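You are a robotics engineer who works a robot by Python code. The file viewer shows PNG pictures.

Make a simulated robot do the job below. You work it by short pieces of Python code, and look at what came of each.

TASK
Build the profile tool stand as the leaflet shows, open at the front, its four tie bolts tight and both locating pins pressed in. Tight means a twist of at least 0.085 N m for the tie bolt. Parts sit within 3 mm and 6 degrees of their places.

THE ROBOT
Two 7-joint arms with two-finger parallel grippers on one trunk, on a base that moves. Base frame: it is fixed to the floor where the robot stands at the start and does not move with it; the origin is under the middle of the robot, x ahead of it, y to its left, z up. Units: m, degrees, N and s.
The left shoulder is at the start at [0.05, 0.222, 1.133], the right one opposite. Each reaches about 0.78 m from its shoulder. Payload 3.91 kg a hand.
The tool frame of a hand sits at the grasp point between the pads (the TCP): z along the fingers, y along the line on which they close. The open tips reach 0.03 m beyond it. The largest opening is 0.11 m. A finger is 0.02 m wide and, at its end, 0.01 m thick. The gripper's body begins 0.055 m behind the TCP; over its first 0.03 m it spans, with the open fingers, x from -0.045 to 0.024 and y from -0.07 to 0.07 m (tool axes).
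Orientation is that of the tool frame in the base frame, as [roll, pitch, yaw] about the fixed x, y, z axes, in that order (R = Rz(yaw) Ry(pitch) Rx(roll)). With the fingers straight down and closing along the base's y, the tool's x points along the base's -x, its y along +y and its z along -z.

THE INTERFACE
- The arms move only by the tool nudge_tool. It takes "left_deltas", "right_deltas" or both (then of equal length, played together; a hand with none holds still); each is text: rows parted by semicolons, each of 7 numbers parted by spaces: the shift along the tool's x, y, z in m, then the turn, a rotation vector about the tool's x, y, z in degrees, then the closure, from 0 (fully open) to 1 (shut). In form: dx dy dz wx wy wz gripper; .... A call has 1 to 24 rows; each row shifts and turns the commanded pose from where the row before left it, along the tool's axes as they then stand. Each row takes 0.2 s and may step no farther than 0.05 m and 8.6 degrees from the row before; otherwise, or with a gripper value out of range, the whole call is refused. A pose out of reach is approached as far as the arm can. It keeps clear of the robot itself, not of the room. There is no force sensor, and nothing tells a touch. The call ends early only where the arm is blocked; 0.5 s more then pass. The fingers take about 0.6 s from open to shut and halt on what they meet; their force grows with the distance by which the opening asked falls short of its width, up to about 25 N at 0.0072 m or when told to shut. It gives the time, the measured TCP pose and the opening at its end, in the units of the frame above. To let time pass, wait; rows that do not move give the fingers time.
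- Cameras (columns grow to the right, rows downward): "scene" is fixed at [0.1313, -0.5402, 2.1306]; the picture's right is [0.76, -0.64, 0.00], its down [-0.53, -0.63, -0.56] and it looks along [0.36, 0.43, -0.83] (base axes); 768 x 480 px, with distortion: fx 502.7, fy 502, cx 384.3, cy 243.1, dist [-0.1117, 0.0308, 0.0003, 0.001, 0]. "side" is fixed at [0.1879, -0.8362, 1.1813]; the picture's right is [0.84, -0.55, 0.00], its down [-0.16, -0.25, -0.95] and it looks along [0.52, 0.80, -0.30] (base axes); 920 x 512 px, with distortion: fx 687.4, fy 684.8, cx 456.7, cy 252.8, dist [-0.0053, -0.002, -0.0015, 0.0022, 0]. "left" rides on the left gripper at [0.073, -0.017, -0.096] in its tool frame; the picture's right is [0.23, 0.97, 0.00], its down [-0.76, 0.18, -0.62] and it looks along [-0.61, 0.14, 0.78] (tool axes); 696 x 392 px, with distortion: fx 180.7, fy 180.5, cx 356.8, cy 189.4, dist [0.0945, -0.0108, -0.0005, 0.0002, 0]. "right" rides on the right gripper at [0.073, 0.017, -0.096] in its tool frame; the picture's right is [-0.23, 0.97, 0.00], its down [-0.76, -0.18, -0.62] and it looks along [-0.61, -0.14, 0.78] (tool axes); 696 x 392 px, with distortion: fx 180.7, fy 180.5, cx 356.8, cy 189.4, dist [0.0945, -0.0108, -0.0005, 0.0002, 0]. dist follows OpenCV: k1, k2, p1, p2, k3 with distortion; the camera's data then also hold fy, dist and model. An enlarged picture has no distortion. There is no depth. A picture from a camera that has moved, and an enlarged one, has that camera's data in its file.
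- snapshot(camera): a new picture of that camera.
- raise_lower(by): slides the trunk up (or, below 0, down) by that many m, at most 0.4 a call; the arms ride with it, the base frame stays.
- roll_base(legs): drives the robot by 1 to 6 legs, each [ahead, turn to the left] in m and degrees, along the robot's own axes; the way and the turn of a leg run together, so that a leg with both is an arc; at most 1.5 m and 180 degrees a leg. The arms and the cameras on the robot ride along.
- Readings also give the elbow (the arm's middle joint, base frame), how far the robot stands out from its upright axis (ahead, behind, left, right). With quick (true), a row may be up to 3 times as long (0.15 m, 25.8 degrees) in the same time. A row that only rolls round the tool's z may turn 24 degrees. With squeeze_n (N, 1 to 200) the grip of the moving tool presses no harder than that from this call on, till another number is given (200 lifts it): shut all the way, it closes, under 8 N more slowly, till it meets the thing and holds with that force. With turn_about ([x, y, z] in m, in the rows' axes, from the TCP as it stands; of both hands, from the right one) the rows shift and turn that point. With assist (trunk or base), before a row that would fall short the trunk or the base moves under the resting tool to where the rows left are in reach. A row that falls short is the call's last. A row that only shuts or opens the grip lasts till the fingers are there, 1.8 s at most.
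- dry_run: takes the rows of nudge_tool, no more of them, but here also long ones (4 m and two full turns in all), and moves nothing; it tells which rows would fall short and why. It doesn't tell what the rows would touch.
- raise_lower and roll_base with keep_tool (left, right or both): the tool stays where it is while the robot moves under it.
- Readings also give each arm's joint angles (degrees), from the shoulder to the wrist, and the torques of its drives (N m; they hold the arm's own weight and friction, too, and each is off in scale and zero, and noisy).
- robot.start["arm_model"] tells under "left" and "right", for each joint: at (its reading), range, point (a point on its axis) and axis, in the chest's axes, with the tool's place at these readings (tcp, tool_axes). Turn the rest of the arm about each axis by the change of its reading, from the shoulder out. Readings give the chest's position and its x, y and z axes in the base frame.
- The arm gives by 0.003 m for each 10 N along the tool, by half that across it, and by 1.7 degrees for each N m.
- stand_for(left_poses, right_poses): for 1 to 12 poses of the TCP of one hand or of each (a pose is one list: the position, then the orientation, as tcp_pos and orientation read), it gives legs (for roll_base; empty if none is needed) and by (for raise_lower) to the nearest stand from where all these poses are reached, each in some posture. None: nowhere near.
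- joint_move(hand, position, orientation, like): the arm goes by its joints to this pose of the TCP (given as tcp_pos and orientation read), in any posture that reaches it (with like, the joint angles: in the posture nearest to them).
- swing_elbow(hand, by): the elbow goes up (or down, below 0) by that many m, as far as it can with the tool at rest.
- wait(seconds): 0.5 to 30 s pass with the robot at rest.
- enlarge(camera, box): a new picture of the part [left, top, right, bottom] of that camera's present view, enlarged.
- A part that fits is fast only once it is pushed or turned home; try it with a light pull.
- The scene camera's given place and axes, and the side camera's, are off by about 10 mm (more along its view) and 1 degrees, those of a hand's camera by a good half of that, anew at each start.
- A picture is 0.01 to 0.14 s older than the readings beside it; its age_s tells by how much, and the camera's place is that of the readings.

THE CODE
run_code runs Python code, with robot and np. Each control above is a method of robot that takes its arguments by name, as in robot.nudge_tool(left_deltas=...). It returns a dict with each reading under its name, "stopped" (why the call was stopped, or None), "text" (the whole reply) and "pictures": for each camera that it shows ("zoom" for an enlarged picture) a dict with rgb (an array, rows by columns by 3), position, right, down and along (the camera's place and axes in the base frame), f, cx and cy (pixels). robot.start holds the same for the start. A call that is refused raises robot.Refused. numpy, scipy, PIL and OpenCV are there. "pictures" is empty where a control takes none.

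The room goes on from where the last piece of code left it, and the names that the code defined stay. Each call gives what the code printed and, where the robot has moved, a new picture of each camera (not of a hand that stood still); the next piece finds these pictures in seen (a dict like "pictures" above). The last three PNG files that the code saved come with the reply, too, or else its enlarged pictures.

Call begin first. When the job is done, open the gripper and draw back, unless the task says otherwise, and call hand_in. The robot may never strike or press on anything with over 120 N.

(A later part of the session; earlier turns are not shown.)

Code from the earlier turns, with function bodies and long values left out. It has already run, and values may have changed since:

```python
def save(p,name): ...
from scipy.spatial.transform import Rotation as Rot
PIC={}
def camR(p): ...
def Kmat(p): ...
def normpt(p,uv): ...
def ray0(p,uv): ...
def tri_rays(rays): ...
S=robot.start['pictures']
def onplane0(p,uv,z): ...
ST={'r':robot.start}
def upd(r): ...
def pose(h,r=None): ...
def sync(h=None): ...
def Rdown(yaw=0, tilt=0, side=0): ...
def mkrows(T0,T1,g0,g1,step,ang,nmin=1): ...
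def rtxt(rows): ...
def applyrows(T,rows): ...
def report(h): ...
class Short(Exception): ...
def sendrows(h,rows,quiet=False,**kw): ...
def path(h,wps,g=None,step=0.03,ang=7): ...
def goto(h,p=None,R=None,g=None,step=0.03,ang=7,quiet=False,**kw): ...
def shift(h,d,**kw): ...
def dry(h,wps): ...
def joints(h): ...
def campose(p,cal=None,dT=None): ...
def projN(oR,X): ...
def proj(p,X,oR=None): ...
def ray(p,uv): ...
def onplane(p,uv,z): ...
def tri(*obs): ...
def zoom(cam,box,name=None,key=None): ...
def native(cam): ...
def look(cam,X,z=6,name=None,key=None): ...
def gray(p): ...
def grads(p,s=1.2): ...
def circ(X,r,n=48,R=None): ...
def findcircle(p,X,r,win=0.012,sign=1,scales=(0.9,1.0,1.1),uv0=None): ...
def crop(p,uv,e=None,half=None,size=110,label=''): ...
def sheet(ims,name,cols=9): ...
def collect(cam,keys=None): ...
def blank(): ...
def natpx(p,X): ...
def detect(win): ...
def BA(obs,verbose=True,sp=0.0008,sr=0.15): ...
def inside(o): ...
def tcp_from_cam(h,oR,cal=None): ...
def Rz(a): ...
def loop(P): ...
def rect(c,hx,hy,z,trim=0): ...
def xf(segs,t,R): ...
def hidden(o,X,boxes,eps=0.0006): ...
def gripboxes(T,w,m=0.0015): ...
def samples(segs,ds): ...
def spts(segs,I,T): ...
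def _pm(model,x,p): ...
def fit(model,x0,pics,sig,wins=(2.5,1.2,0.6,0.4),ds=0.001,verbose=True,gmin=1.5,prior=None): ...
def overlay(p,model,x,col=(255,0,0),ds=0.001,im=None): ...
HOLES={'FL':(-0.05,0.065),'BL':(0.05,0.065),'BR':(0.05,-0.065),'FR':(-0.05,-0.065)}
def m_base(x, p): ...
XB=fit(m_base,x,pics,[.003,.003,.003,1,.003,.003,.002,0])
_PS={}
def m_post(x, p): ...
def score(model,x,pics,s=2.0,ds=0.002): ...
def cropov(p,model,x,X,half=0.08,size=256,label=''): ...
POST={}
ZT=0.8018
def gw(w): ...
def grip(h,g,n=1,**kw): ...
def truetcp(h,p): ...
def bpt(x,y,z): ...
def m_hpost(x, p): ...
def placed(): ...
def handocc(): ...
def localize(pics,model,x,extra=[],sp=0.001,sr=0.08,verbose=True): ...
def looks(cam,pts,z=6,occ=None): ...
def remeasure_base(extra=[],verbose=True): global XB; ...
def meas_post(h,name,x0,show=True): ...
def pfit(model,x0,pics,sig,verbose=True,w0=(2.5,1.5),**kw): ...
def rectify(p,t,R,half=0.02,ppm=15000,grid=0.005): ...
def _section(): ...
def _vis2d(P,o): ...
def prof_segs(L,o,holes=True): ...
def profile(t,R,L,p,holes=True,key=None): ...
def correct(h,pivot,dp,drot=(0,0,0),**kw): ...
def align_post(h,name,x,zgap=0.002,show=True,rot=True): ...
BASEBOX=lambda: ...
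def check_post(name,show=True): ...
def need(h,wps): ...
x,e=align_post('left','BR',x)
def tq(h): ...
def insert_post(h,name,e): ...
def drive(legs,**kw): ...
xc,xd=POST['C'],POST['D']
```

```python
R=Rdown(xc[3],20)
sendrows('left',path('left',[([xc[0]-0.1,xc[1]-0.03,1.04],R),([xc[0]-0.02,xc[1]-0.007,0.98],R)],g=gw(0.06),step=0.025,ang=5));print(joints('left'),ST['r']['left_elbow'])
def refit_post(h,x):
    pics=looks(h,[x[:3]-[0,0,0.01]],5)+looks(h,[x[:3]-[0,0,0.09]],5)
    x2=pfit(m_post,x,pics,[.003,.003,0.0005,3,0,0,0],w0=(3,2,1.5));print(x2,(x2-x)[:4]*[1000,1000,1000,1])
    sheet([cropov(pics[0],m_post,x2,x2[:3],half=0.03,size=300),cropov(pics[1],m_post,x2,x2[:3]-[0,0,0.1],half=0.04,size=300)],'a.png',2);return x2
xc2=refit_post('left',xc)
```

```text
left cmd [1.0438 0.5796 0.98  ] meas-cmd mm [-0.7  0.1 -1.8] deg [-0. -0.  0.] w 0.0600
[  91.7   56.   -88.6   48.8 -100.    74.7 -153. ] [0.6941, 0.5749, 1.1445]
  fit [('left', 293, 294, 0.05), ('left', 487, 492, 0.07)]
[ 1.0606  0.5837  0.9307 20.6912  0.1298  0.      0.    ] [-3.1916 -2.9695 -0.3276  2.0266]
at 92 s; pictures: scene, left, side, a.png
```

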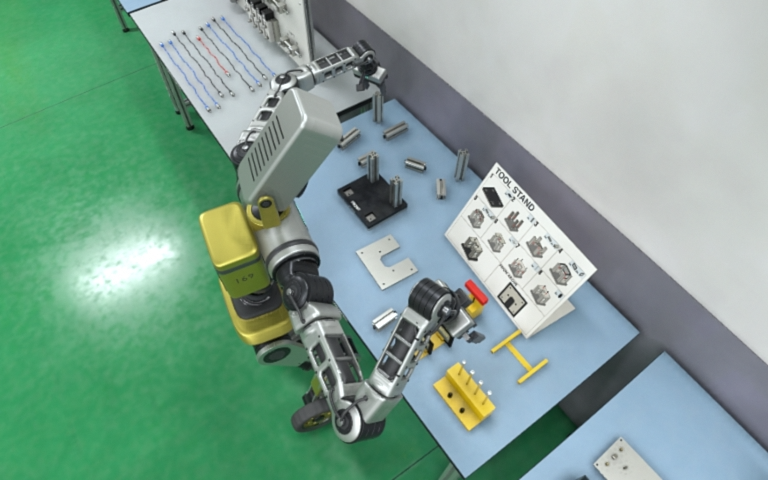

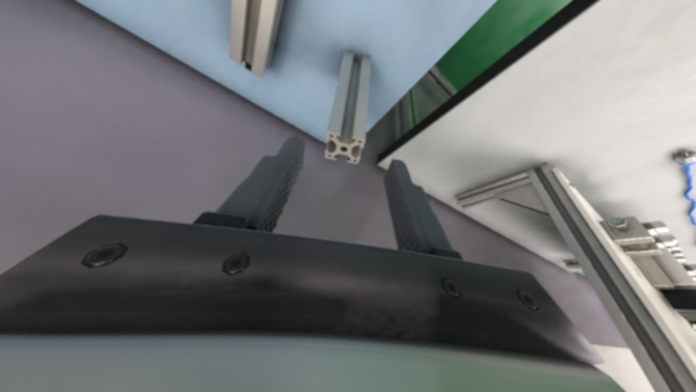

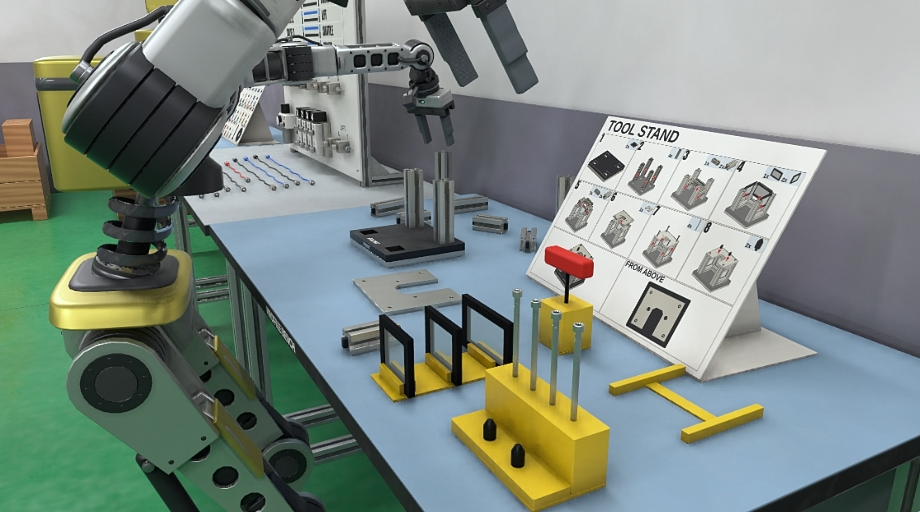

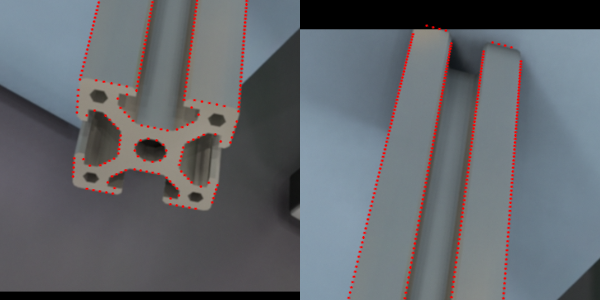

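```python
R=Rdown(xc2[3],20);P=np.array([xc2[0]+0.0005,xc2[1],0.9175])
need('left',[(P,R)])
goto('left',P,R,step=0.012)
grip('left',gw(0.034));grip('left',1.0)
shift('left',[-0.005,0,0.075],step=0.012)
tgt=bpt(*HOLES['FL'],0)
wps=[([0.78,0.52,1.0],Rdown(XB[3],20)),([tgt[0],tgt[1]+0.05,0.99],None),([tgt[0],tgt[1],0.98],None)]
need('left',wps+[([tgt[0],tgt[1],0.925],None)])
sendrows('left',path('left',wps,step=0.02,ang=5))
goto('left',[tgt[0],tgt[1],XB[2]+0.1155+0.008],step=0.01);print(joints('left'))
x,e=meas_post('left','FL',np.r_[tgt+[0,0,0.008],XB[3],0,0])
```

```text
left cmd [1.0611 0.5837 0.9175] meas-cmd mm [-1.1 -0.4 -2.2] deg [-0.2 -0.1 -0.3] w 0.0600
left width 0.0338
left width 0.03
left cmd [1.0561 0.5837 0.9925] meas-cmd mm [-1.2 -0.4 -1.1] deg [-0.2 -0.1 -0.3] w 0.0297
left cmd [0.7473 0.3577 0.98  ] meas-cmd mm [ 0.1 -0.4 -0.9] deg [-0.1  0.3  0.1] w 0.0297
left cmd [0.7473 0.3577 0.9512] meas-cmd mm [-0.7 -0.  -1.6] deg [-0.1  0.3  0.1] w 0.0297
[  86.    75.4  -88.1  142.3 -111.5   85.2 -101.9]
  fit [('left', 92, 93, 0.01), ('left', 46, 46, 0.03), ('left', 138, 146, 0.02), ('left', 147, 148, 0.04)]
  dT [-0.02  0.1   0.09] [0.96 0.45 0.24]
  fit [('side', 433, 627, 0.11), ('scene', 302, 505, 0.2), ('left', 356, 365, 0.1), ('left', 238, 254, 0.06)]
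  post bottom - pocket mm [1.57 0.11 7.59] yaw 0.70 tilt -0.24 0.22 sd [0.06 0.07 0.06]
at 104 s; pictures: scene, left, side, a.png
```

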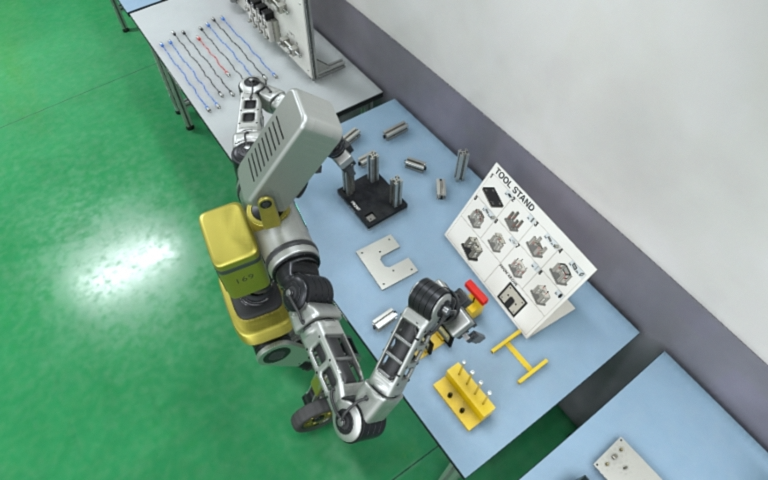

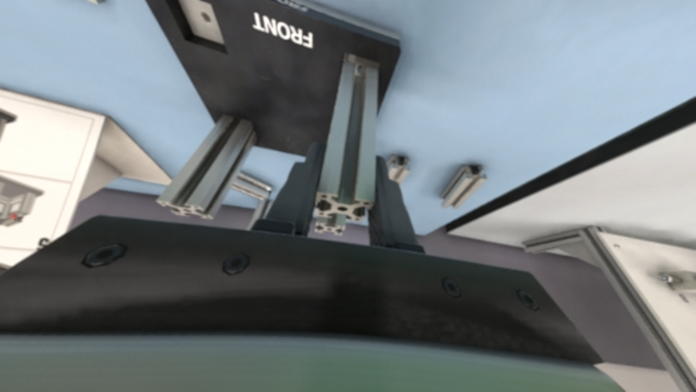

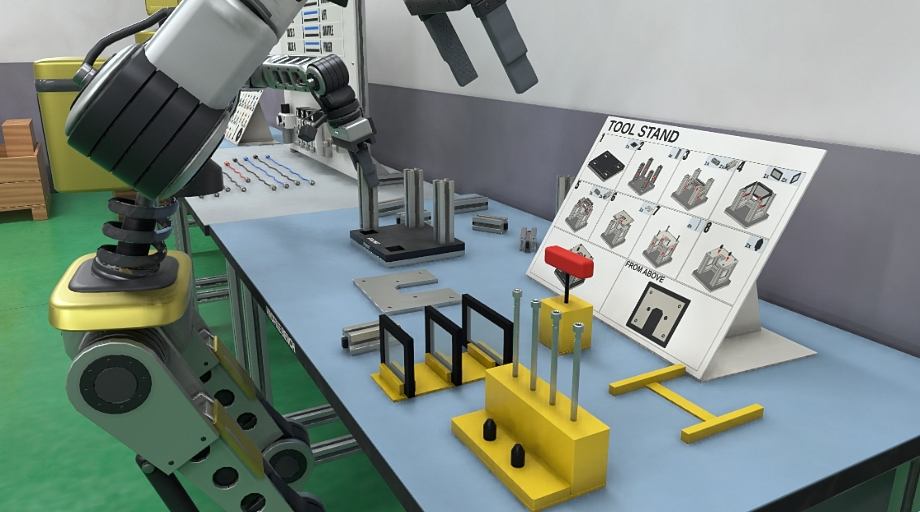

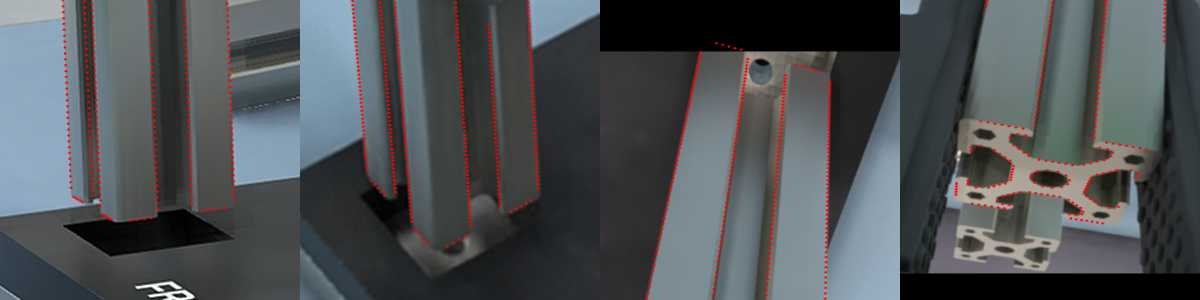

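```python
shift('left',[0,0,0.01],step=0.005)
r=upd(robot.raise_lower(by=0.06,keep_tool='left'));print(r['stopped'],joints('left'));report('left');sync('right')
shift('left',[-0.0015,0,-0.012],step=0.004)
x,e=meas_post('left','FL',np.r_[tgt+[0,0,0.0055],XB[3],0,0],False)
x,e=align_post('left','FL',x)
if abs(e[:2]).max()>0.0009: x,e=align_post('left','FL',x,rot=False)
if abs(e[:2]).max()<0.0009 and insert_post('left','FL',e):
    shift('left',[-0.0,0,0.085],step=0.02);check_post('FL')
```

```text
left cmd [0.7473 0.3577 0.9612] meas-cmd mm [-0.1  0.7 -1.6] deg [-0.2  0.3  0. ] w 0.0297
the arm was blocked (the scanner: something stands in the trunk's way); the commanded pose is now the measured one [  83.1   75.1  -93.1  141.5 -118.3   81.1 -100.6]
left cmd [0.7473 0.3577 0.9612] meas-cmd mm [ 0.2  0.6 -1.9] deg [-0.1  0.3  0.1] w 0.0297
left cmd [0.7458 0.3577 0.9492] meas-cmd mm [-0.4  0.3 -0.5] deg [-0.1  0.3  0.1] w 0.0297
  fit [('left', 75, 75, 0.02), ('left', 23, 23, 0.02), ('left', 98, 98, 0.02), ('left', 73, 73, 0.01)]
  dT [ 0.13 -0.05 -0.09] [ 0.41 -0.46  1.03]
  fit [('side', 437, 639, 0.1), ('scene', 296, 519, 0.23), ('left', 349, 364, 0.12), ('left', 247, 264, 0.06)]
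  post bottom - pocket mm [-0.62  0.76  6.16] yaw 0.52 tilt -0.12 0.17 sd [0.06 0.07 0.06]
left cmd [0.7464 0.357  0.9451] meas-cmd mm [-1.4 -1.  -1.1] deg [-0.1  0.2  0.1] w 0.0297
  fit [('left', 26, 68, 0.03), ('left', 18, 18, 0.02), ('left', 128, 144, 0.02), ('left', 173, 177, 0.05)]
  dT [-0.    0.03  0.21] [0.5  0.73 0.78]
  fit [('side', 480, 626, 0.1), ('scene', 290, 489, 0.22), ('left', 360, 368, 0.11), ('left', 254, 274, 0.07)]
  post bottom - pocket mm [0.25 0.2  2.83] yaw 0.38 tilt -0.27 0.28 sd [0.06 0.07 0.06]
left cmd [0.7462 0.3568 0.9437] meas-cmd mm [-1.5  0.  -1.4] deg [-0.1  0.2  0.1] w 0.0297
left cmd [0.7462 0.3568 0.9392] meas-cmd mm [-0.4  0.2 -1.9] deg [-0.1  0.2 -0. ] w 0.0297
[ 6.27  0.27  4.61  1.6  -0.55 -0.15  0.1 ] [ 6.13  1.25  5.11  1.69 -0.37 -0.43  0.  ]
  fit [('left', 70, 70, 0.01), ('left', 18, 18, 0.02), ('left', 134, 145, 0.01), ('left', 180, 181, 0.06)]
  dT [ 0.13 -0.1  -0.07] [ 0.44 -0.54  0.26]
  fit [('side', 483, 594, 0.1), ('scene', 272, 459, 0.19), ('left', 352, 355, 0.11), ('left', 219, 238, 0.06)]
  post bottom - pocket mm [ 0.13  0.06 -3.44] yaw 0.14 tilt -0.05 0.16 sd [0.07 0.08 0.06]
left cmd [0.7462 0.3568 0.9302] meas-cmd mm [-1.2  1.1  0.5] deg [0.  0.2 0.1] w 0.0297
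[ 6.47  0.93  4.53  1.76 -0.61 -0.16  0.1 ]
left cmd [0.7462 0.3568 0.9262] meas-cmd mm [ 0.  -1.1  2.1] deg [ 0.1 -0.1  0.2] w 0.0297
[ 4.56  0.7   2.69  1.18 -0.39 -0.06  0.14]
  fit [('left', 71, 71, 0.01), ('left', 15, 15, 0.04), ('left', 137, 145, 0.02), ('left', 80, 80, 0.02)]
  dT [ 0.01  0.11 -0.05] [ 0.97 -0.1   0.67]
  fit [('side', 414, 538, 0.09), ('scene', 241, 401, 0.19), ('left', 304, 311, 0.12), ('left', 262, 274, 0.06)]
  post bottom - pocket mm [  0.53   0.07 -13.58] yaw 0.05 tilt 0.01 0.00 sd [0.08 0.09 0.06]
left cmd [0.7462 0.3568 0.9284] meas-cmd mm [ 0.1 -1.1 -0.1] deg [ 0.1 -0.1  0.2] w 0.0297
left width 0.0599
left cmd [0.7462 0.3568 1.0134] meas-cmd mm [-1.2 -0.8 -0.3] deg [ 0.1 -0.1  0.2] w 0.0599
  fit [('side', 548, 743, 0.11), ('scene', 598, 832, 0.18)]
 post FL [ 0.41 -0.13  0.18] [ 0.06  0.05 -0.07]
at 116 s; pictures: scene, right, left, side, a.png
```

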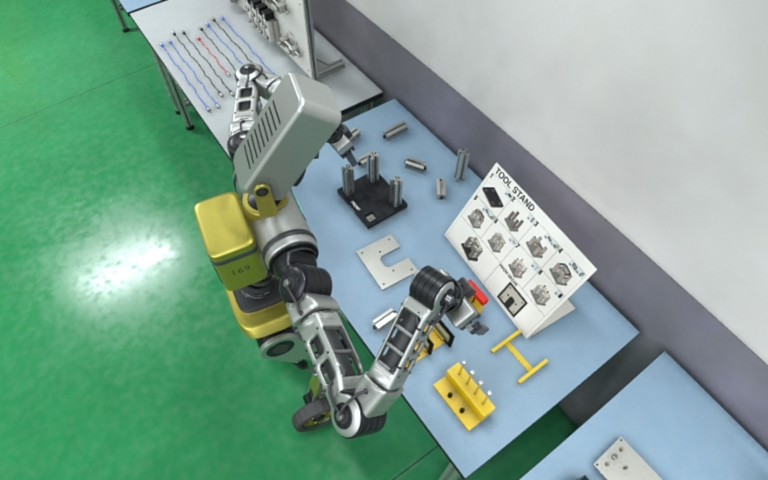

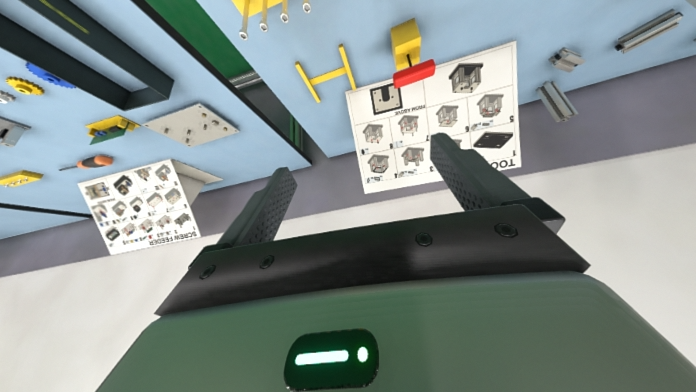

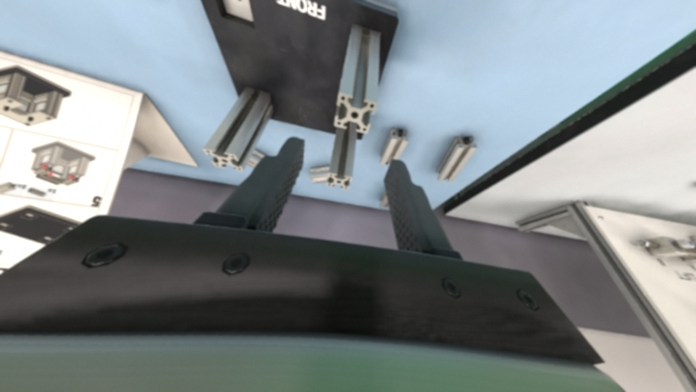

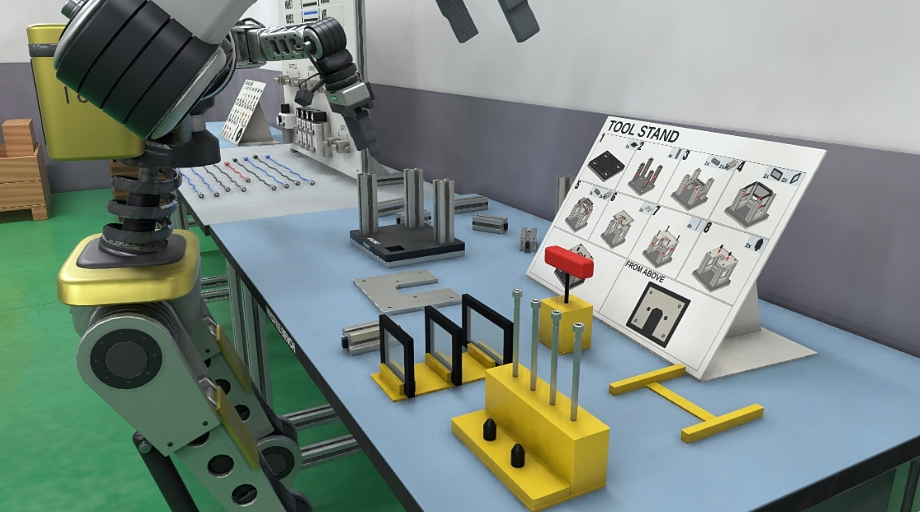

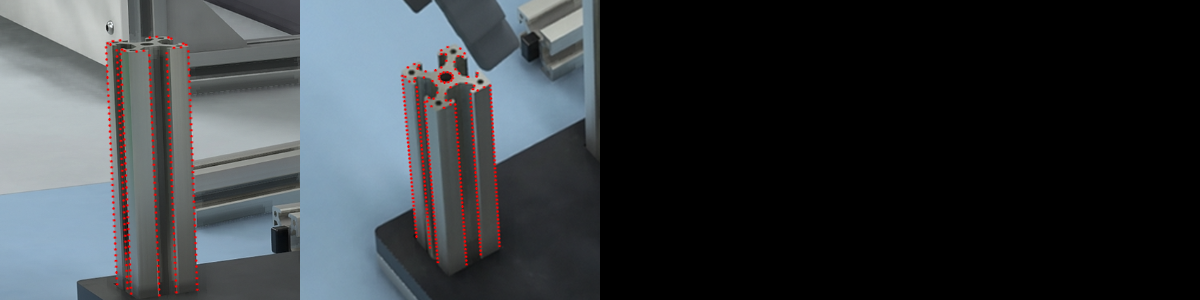

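```python
goto('left',[0.80,0.36,1.10])
print(ST['r']['chest position'])
r=upd(robot.raise_lower(by=round(1.125-ST['r']['chest position'][2],3),keep_tool='both'));print(r['stopped'],r['chest position']);sync()
print(onplane(S['scene'],(444,234),ZT),tri((S['scene'],(497,163)),(S['side'],(608,116))))
R=Rdown(xd[3],40);f=Rz(xd[3]).apply([1,0,0])
wps=[([0.97,0.25,1.07],R),(np.r_[xd[:2],0.975]-0.035*f,R)]
need('left',wps+[(np.r_[xd[:2],0.917],R)])
sendrows('left',path('left',wps,g=gw(0.06),step=0.02,ang=5));print(joints('left'),ST['r']['left_elbow'])
xd2=refit_post('left',xd)
```

```text
left cmd [0.8  0.36 1.1 ] meas-cmd mm [ 0.5  0.  -0.3] deg [ 0.1 -0.1  0.2] w 0.0599
[0.3541, 0.1923, 1.1833]
None [0.3544, 0.1907, 1.1224]
[0.8881 0.0366 0.8018] (array([1.0304, 0.0054, 1.0678]), array([1.32, 1.32]))
left cmd [1.0651 0.1939 0.975 ] meas-cmd mm [-1.1 -2.5 -1.8] deg [-0.   0.1 -0.1] w 0.0599
[  85.1   29.6  -81.1   63.5 -110.7   56.1 -157.8] [0.7467, 0.4533, 1.1027]
  fit [('left', 280, 287, 0.04), ('left', 290, 314, 0.05)]
[  1.0939   0.1771   0.9311 -28.9343   0.13     0.       0.    ] [-1.704   0.3587 -0.6934  0.5025]
at 123 s; pictures: scene, left, side, a.png
```

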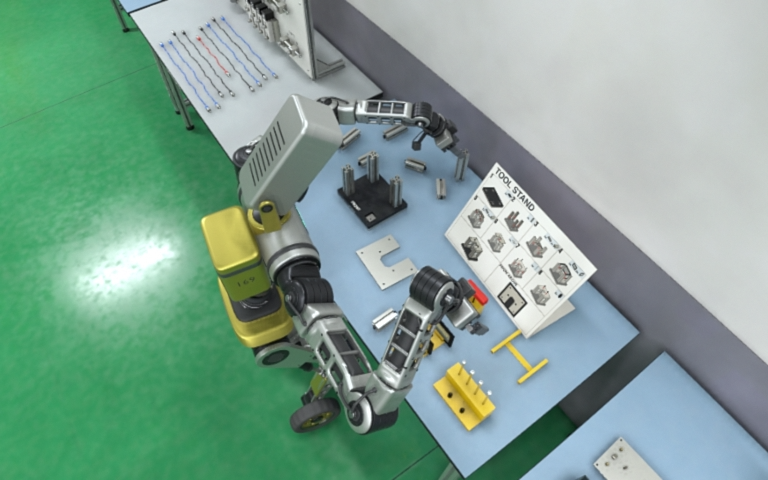

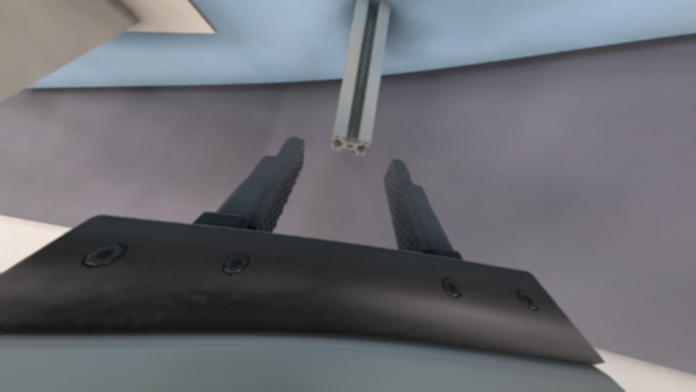

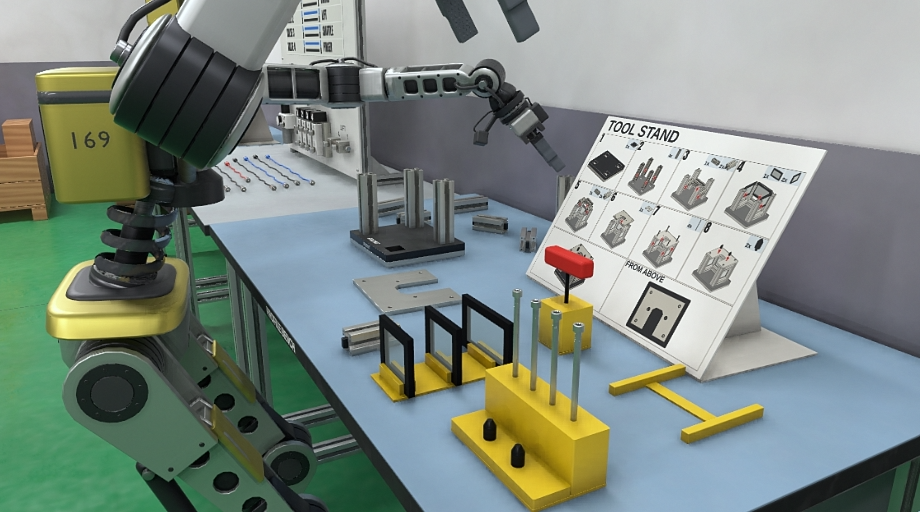

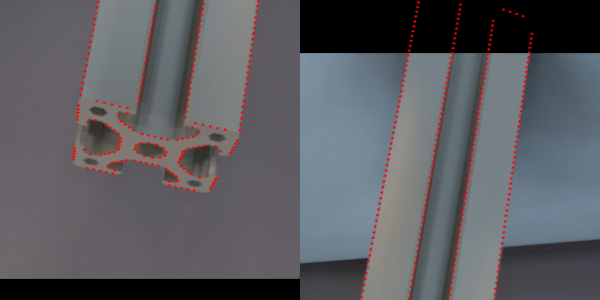

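```python
R=Rdown(xd2[3],40);P=np.array([xd2[0]+0.0008,xd2[1]+0.0015,0.9185])
need('left',[(P,R)])
goto('left',P,R,step=0.012);print(ST['r']['left_elbow'])
grip('left',gw(0.034));grip('left',1.0)
shift('left',[-0.005,0.003,0.06],step=0.012)
tgt=bpt(*HOLES['FR'],0)
wps=[([1.03,0.2,1.095],None),([0.85,0.2,1.095],Rdown(XB[3],40)),([tgt[0],tgt[1]-0.01,1.09],None),([tgt[0],tgt[1],0.98],None)]
need('left',wps+[([tgt[0],tgt[1],0.925],None)])
sendrows('left',path('left',wps,step=0.02,ang=5))
goto('left',[tgt[0],tgt[1],XB[2]+0.1165+0.008],step=0.01);print(joints('left'),ST['r']['chest position'])
x,e=meas_post('left','FR',np.r_[tgt+[0,0,0.008],XB[3],0,0])
```

```text
left cmd [1.0947 0.1786 0.9185] meas-cmd mm [-2.7 -0.  -1.9] deg [ 0.1  0.2 -0.2] w 0.0599
[0.7517, 0.4077, 1.0767]
left width 0.0339
left width 0.0301
left cmd [1.0897 0.1816 0.9785] meas-cmd mm [-2.  -1.9 -1.8] deg [ 0.1  0.3 -0.2] w 0.0301
left cmd [0.7373 0.2281 0.98  ] meas-cmd mm [-1.  -0.1 -1.4] deg [-0.1  0.3 -0.4] w 0.0301
left cmd [0.7373 0.2281 0.9522] meas-cmd mm [-1.7  0.8 -0.9] deg [-0.2  0.3 -0.4] w 0.0301
[  99.9   37.8 -106.1  143.6 -129.    95.6  -62.9] [0.354, 0.1917, 1.1233]
  fit [('left', 51, 96, 0.04), ('left', 10, 167, 0.19), ('left', 61, 121, 0.02), ('left', 70, 75, 0.01)]
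  dT [ 0.01  0.03 -0.  ] [ 1.98 -0.14  0.12]
  fit [('side', 346, 623, 0.15), ('scene', 159, 314, 0.3), ('left', 226, 228, 0.04), ('left', 137, 181, 0.06)]
  post bottom - pocket mm [0.47 1.17 9.2 ] yaw 0.38 tilt -0.50 0.27 sd [0.07 0.06 0.11]
at 135 s; pictures: scene, left, side, a.png
```

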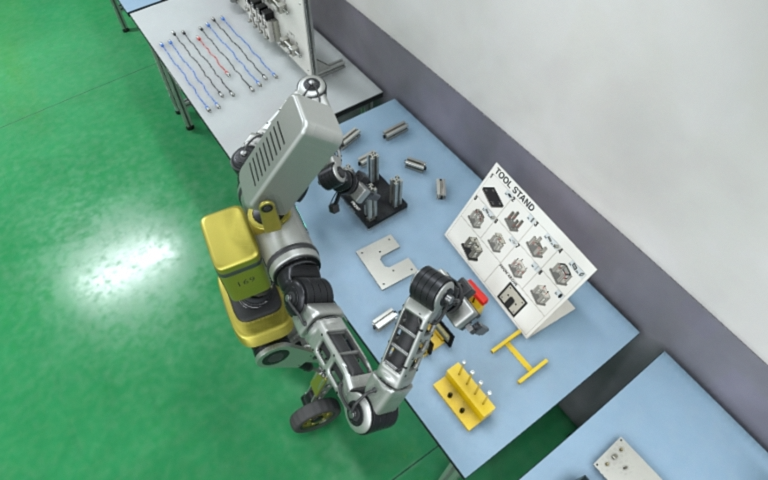

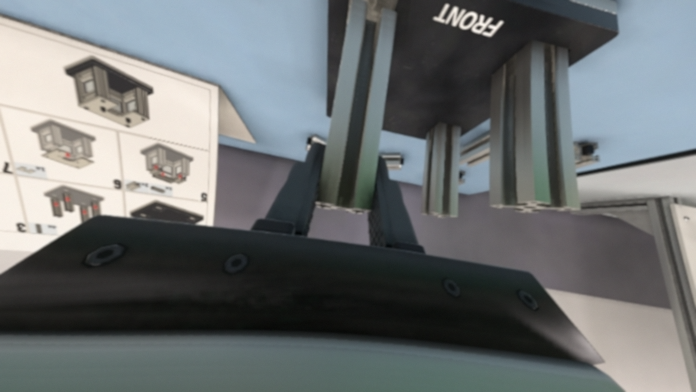

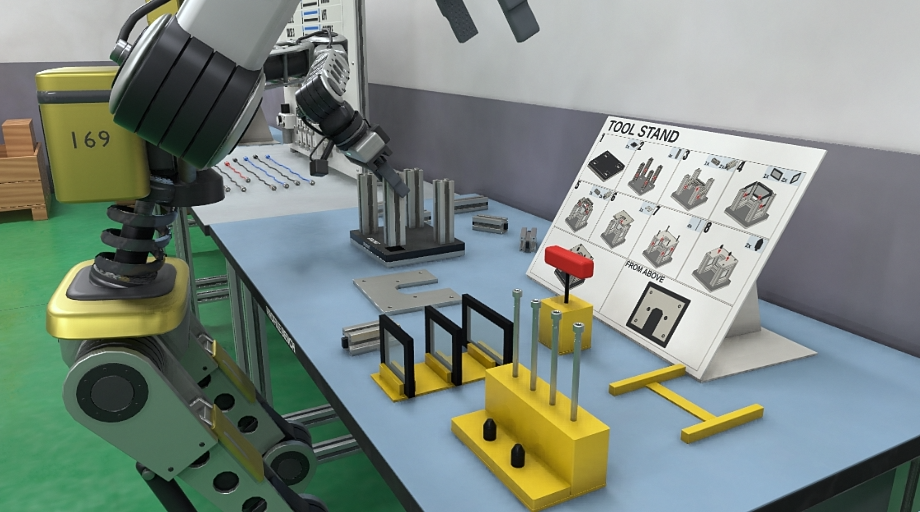

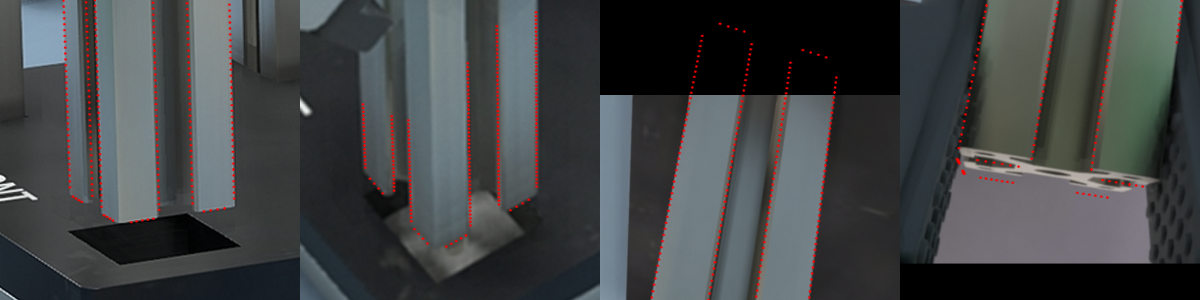

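```python
x,e=align_post('left','FR',x,zgap=0.0025);print(joints('left'))
if abs(e[:2]).max()>0.0009: x,e=align_post('left','FR',x,rot=False)
if abs(e[:2]).max()<0.0009 and insert_post('left','FR',e):
    shift('left',[0.005,0,0.085],step=0.02);check_post('FR')
```

```text
left cmd [0.7368 0.2259 0.9455] meas-cmd mm [-3.1  1.3 -0.5] deg [-0.3  0.1  0.1] w 0.0301
  fit [('left', 20, 20, 0.01), ('left', 72, 72, 0.02), ('left', 68, 68, 0.01)]
  dT [ 0.01 -0.    0.  ] [0.86 0.01 0.29]
  fit [('side', 380, 631, 0.13), ('scene', 138, 306, 0.31), ('left', 226, 226, 0.09), ('left', 140, 144, 0.05)]
  post bottom - pocket mm [ 0.6  -0.41  2.03] yaw 0.41 tilt -0.00 0.01 sd [0.07 0.08 0.08]
[  98.8   36.4 -107.1  142.9 -130.5   96.1  -62.1]
left cmd [0.7363 0.2263 0.945 ] meas-cmd mm [-0.6  1.1 -0.1] deg [-0.3  0.1  0.1] w 0.0301
left cmd [0.7363 0.2263 0.9405] meas-cmd mm [-0.9  0.1  0. ] deg [-0.2  0.1  0.1] w 0.0301
[ 8.76 -0.05  4.21  1.09 -0.83  0.42  0.05] [ 8.89 -0.21  3.93  0.93 -0.92  0.08  0.02]
  fit [('left', 83, 104, 0.02), ('left', 156, 163, 0.04), ('left', 130, 130, 0.01), ('left', 80, 93, 0.02)]
  dT [-0.04 -0.09 -0.01] [ 0.84 -0.24  0.27]
  fit [('side', 357, 601, 0.15), ('scene', 120, 271, 0.33), ('left', 216, 226, 0.15), ('left', 160, 176, 0.06)]
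  post bottom - pocket mm [ 0.09 -0.35 -2.19] yaw 0.42 tilt -0.01 -0.03 sd [0.07 0.09 0.09]
left cmd [0.7363 0.2263 0.9302] meas-cmd mm [-2.4  1.1  0.3] deg [-0.1  0.2 -0.5] w 0.0301
[ 8.8  -0.91  4.77  0.77 -0.72  0.41  0.14]
left cmd [0.7363 0.2263 0.9262] meas-cmd mm [-2.1  1.   2.3] deg [-0.2 -0.  -0.2] w 0.0301
[ 6.63 -1.23  2.68  1.02 -0.23 -0.32  0.13]
  fit [('left', 77, 101, 0.03), ('left', 156, 164, 0.04), ('left', 129, 129, 0.01), ('left', 83, 101, 0.02)]
  dT [-0.12 -0.   -0.06] [ 1.23  0.06 -0.29]
  fit [('side', 367, 529, 0.12), ('scene', 114, 195, 0.29), ('left', 221, 223, 0.14), ('left', 134, 145, 0.04)]
  post bottom - pocket mm [  0.33  -0.03 -13.76] yaw 0.24 tilt 0.09 -0.12 sd [0.08 0.09 0.09]
left cmd [0.7363 0.2263 0.9284] meas-cmd mm [-2.1  1.   0.2] deg [-0.2 -0.  -0.2] w 0.0301
left width 0.0601
left cmd [0.7413 0.2263 1.0134] meas-cmd mm [-1.4  0.4 -0.2] deg [-0.1  0.1 -0.2] w 0.0601
  fit [('side', 491, 749, 0.14), ('scene', 402, 748, 0.26)]
 post FR [0.53 0.41 0.2 ] [ 0.19  0.3  -0.2 ]
at 143 s; pictures: scene, left, side, a.png
```

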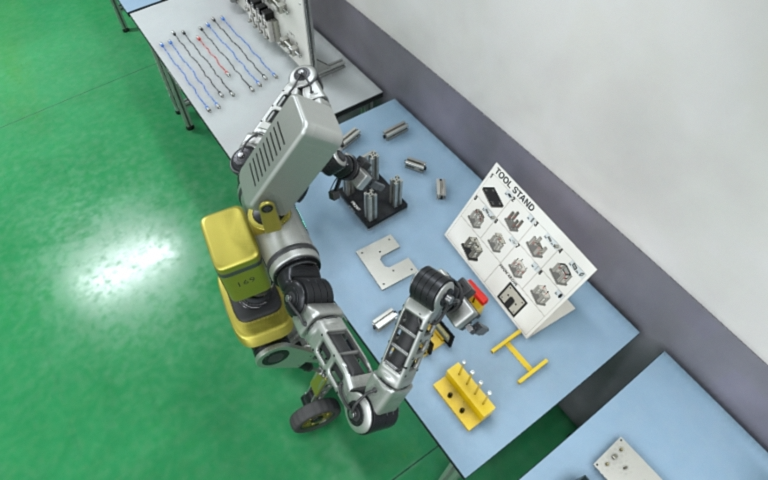

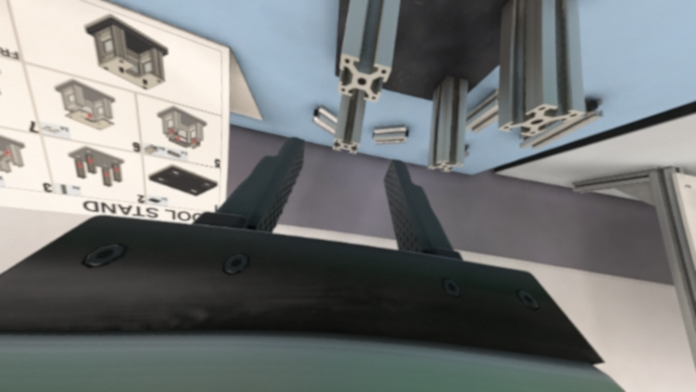

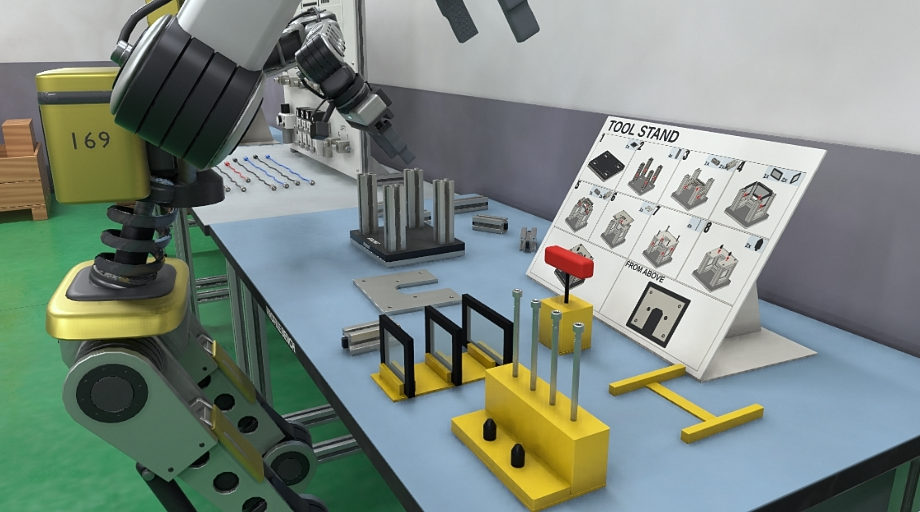

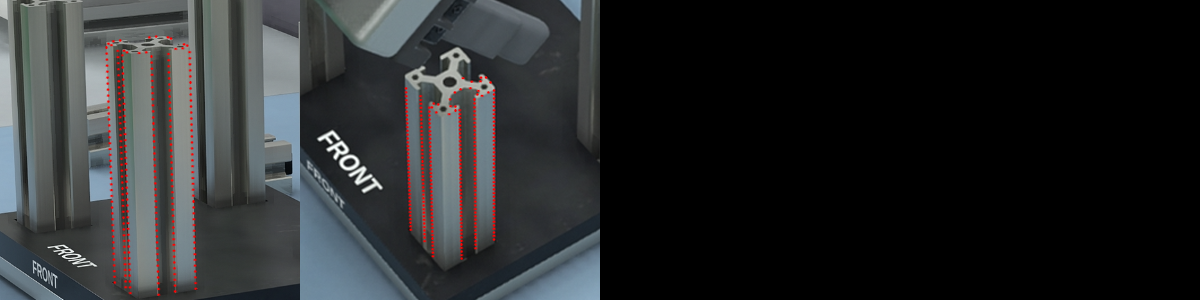

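```python
goto('left',[0.84,0.33,1.06],Rdown(-5,5));print(joints('left'))
def railR(yaw,pitch=0,roll=0):
    # profile z along the rail; profile x up
    return Rz(yaw)*Rot.from_euler('y',pitch,degrees=True)*Rot.from_euler('x',roll,degrees=True)*Rot.from_matrix(np.array([[0,0,1],[0,-1,0],[1,0,0.]]).T)
def m_rail(x,p):
    # centre, yaw, L, pitch, roll
    R=railR(x[3],x[5],x[6]);t=np.array(x[:3]);s,b=profile(t,R,x[4],p,holes=False)
    return s,b+[(t,R,[0.0075,0.004,x[4]/2+0.006])]
t,R=pose('left')
look('side',t+R.apply([0,0,-0.05]),5,'b.png','si_grip')
look('scene',[0.93,0.42,0.82],3.5,'c.png','sc_rails')
look('left',[0.92,0.40,0.82],2,'a.png','l_rails')
```

```text
left cmd [0.84 0.33 1.06] meas-cmd mm [ 0.6 -0.5 -0.3] deg [-0.3  0.5 -0.3] w 0.0601
[ 109.4   55.5  -90.7  103.7  -79.2   99.5 -121.8]
at 145 s; pictures: scene, left, side, b.png, c.png, a.png
```

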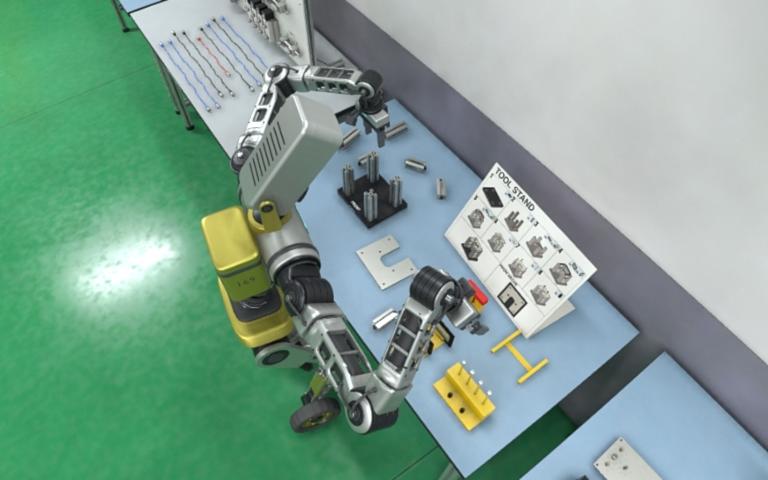

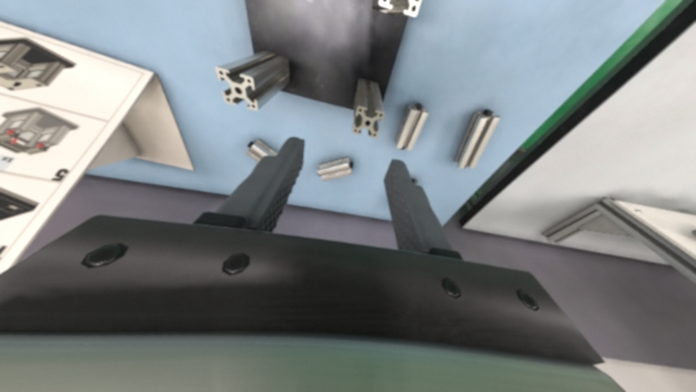

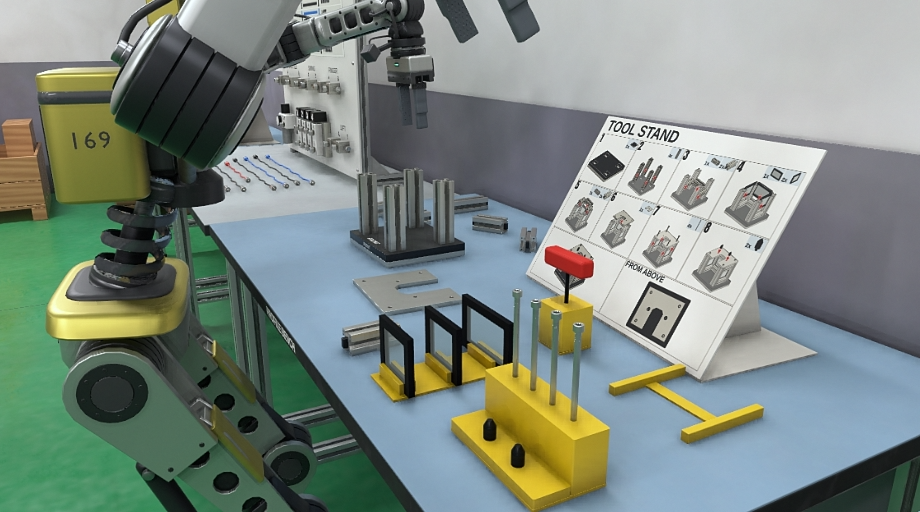

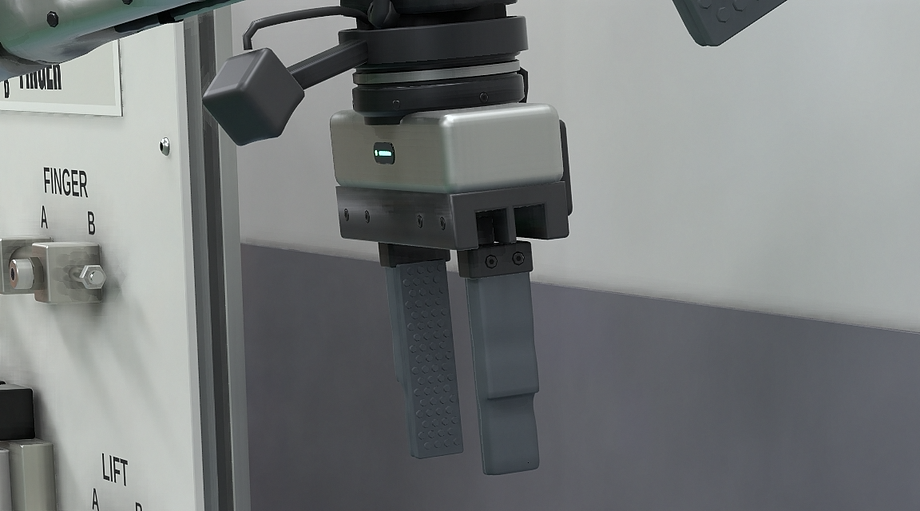

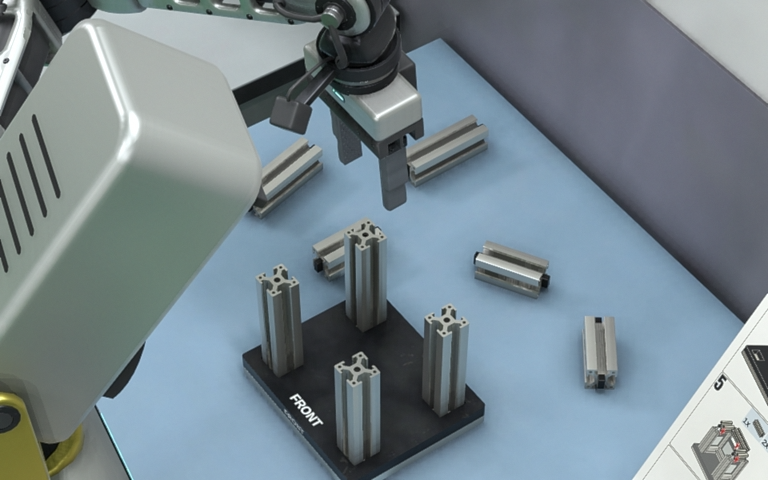

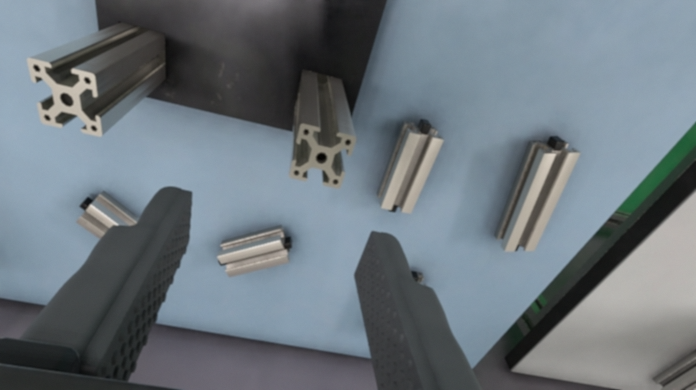

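```python
p=PIC['si_grip'];t,R=pose('left')
def ontool(p,uv,axis,val):
    o,d=ray(p,uv);o=R.inv().apply(o-t);d=R.inv().apply(d);return np.round((o+d*(val-o[axis])/d[axis])*1000,1)
print('tip',[ontool(p,uv,1,-0.04) for uv in [(485,474),(538,469)]],'carriage',[ontool(p,uv,1,-0.046) for uv in [(469,277),(532,272),(469,250)]])
for yy in(-0.06,-0.07): print(yy,[ontool(p,uv,1,yy) for uv in [(455,249),(568,238),(452,195),(566,181),(572,214),(566,123)]])
print('front face',[ontool(p,uv,0,0.02) for uv in [(455,249),(341,236)]])
print('cam',[ontool(p,uv,1,-0.03) for uv in [(238,146),(203,98),(303,94),(275,140),(268,50)]])
RAIL={};ims=[]
far=PIC['sc_far'];far2=PIC['sc_far2'];cur=PIC['sc_rails']
init={'L1':(far,(434,219),(500,185)),'S1':(far,(340,316),(395,288)),'S2':(far,(502,315),(565,332)),'S3':(far,(619,432),(618,384))}
init['L2']=(cur,(257,185),(315,142))
for k,(pp,a,b) in init.items():
    A=onplane(pp,a,ZT+0.03);B=onplane(pp,b,ZT+0.03);c=(A+B)/2;c[2]=ZT+0.015;yaw=np.degrees(np.arctan2(*(B-A)[1::-1]))
    L=0.099 if k[0]=='L' else 0.069
    pics=[pp if k!='S2' and k!='S3' else far2]+[PIC['si_base']]*(k in('L1','L2','S1'))+(looks('side',[c]) if k in('S2','S3') else [])
    best=max(((score(m_rail,[c[0]+dx,c[1]+dy,c[2],yaw+da,L,0,0],pics[:1]),dx,dy,da) for dx in(-.004,0,.004) for dy in(-.004,0,.004) for da in(-5,0,5)))
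    x=pfit(m_rail,[c[0]+best[1],c[1]+best[2],c[2],yaw+best[3],L,0,0],pics,[.003,.003,0,4,.002,0,0]);RAIL[k]=x;print(k,x)
    ims.append([cropov(q,m_rail,x,x[:3],half=0.06,size=200,label=k) for q in pics])
sheet([i[0] for i in ims]+[i[1] for i in ims],'a.png',5)
```

```text
tip [array([ 15.7, -40. ,  26.6]), array([ -6.3, -40. ,  27.7])] carriage [array([ 17.4, -46. , -46.2]), array([ -8.1, -46. , -45.2]), array([ 16.4, -46. , -55.8])]
-0.06 [array([ 28.1, -60. , -58. ]), array([-17.2, -60. , -57.1]), array([ 27.3, -60. , -76.8]), array([-18.3, -60. , -77.2]), array([-19.6, -60. , -65.4]), array([-20.3, -60. , -97.5])]
-0.07 [array([ 32.4, -70. , -58.9]), array([-12.5, -70. , -58. ]), array([ 31.6, -70. , -77.6]), array([-13.6, -70. , -78. ]), array([-14.9, -70. , -66.2]), array([-15.5, -70. , -98. ])]
front face [array([ 20. , -41.6, -56.3]), array([ 20. ,  68.5, -56.5])]
cam [array([ 95. , -30. , -99.6]), array([ 106.,  -30., -117.]), array([  68.3,  -30. , -115.1]), array([  80.8,  -30. , -100.4]), array([  79.7,  -30. , -131.1])]
  fit [('scene', 306, 713, 0.33), ('side', 361, 594, 0.22)]
L1 [ 1.0684  0.4874  0.8168 -2.8703  0.099   0.      0.    ]
  fit [('scene', 241, 531, 0.28), ('side', 263, 531, 0.17)]
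S1 [ 0.8965  0.4407  0.8168 -3.0538  0.069   0.      0.    ]
  fit [('scene', 228, 466, 0.29), ('side', 390, 535, 0.11)]
S2 [  1.0087   0.3112   0.8168 -63.9731   0.069    0.       0.    ]
  fit [('scene', 182, 475, 0.41), ('side', 409, 477, 0.06)]
S3 [ 1.002   0.1731  0.8168 48.8168  0.069   0.      0.    ]
  fit [('scene', 113, 720, 0.54), ('side', 423, 722, 0.19)]
L2 [ 0.907   0.5663  0.8168 10.3843  0.099   0.      0.    ]
at 145 s; pictures: a.png
```

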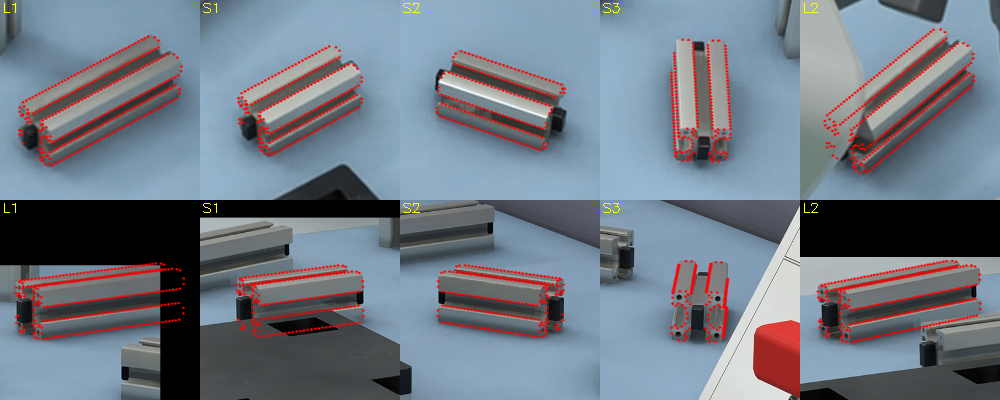

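```python
def profile(t,R,L,p,holes=True,key=None):
    k=(id(p),key)
    if k not in _PS: _PS[k]=(prof_segs(L,R.inv().apply(campose(p)[0]-t),holes),L)
    s,L0=_PS[k]
    return xf(s*[1,1,L/L0],t,R),[(t,R,[0.0068,0.0068,L/2])]
def hover_rail(h,x,yaw,tilt=0,z=0.90):
    R=Rdown(yaw,tilt);P=np.r_[x[:2],z]
    need(h,[(np.r_[x[:2],1.02],R),(P,R),(np.r_[x[:2],0.85],R)])
    sendrows(h,path(h,[(np.r_[x[:2],1.02],R),(P,R)],g=gw(0.055),step=0.02,ang=6));print(joints(h),ST['r'][h+'_elbow'])
def refit_rail(h,x,fitL=True):
    d=Rz(x[3]).apply([1,0,0]);pics=looks(h,[x[:3]+d*0.025,x[:3]-d*0.025],4)
    x2=pfit(m_rail,x,pics,[.003,.003,0.001,3,0.002*fitL,0,0],w0=(3,2,1.5));print(x2,(x2-x)[:5]*[1000,1000,1000,1,1000],fit.sd[:5]*1000)
    sheet([cropov(p,m_rail,x2,x2[:3],half=0.06,size=360) for p in pics],'a.png',2);return x2
xr=RAIL['L2'];hover_rail('left',xr,xr[3],z=0.88)
xr=refit_rail('left',xr)
```

```text
left cmd [0.907  0.5663 0.88  ] meas-cmd mm [-0.8  0.5 -1.9] deg [ 0.1  0.2 -0.5] w 0.0548
[  90.7   72.6 -101.2   76.8  -87.4   80.  -151.6] [0.6296, 0.6324, 1.1147]
  fit [('left', 287, 304, 0.06), ('left', 284, 297, 0.07)]
[ 0.9065  0.5646  0.8169 10.1684  0.0993  0.      0.    ] [-0.5532 -1.6965  0.0811 -0.2159  0.3497] [ 0.1593  0.0435  0.2469 45.6101  0.297 ]
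at 149 s; pictures: scene, left, side, a.png
```

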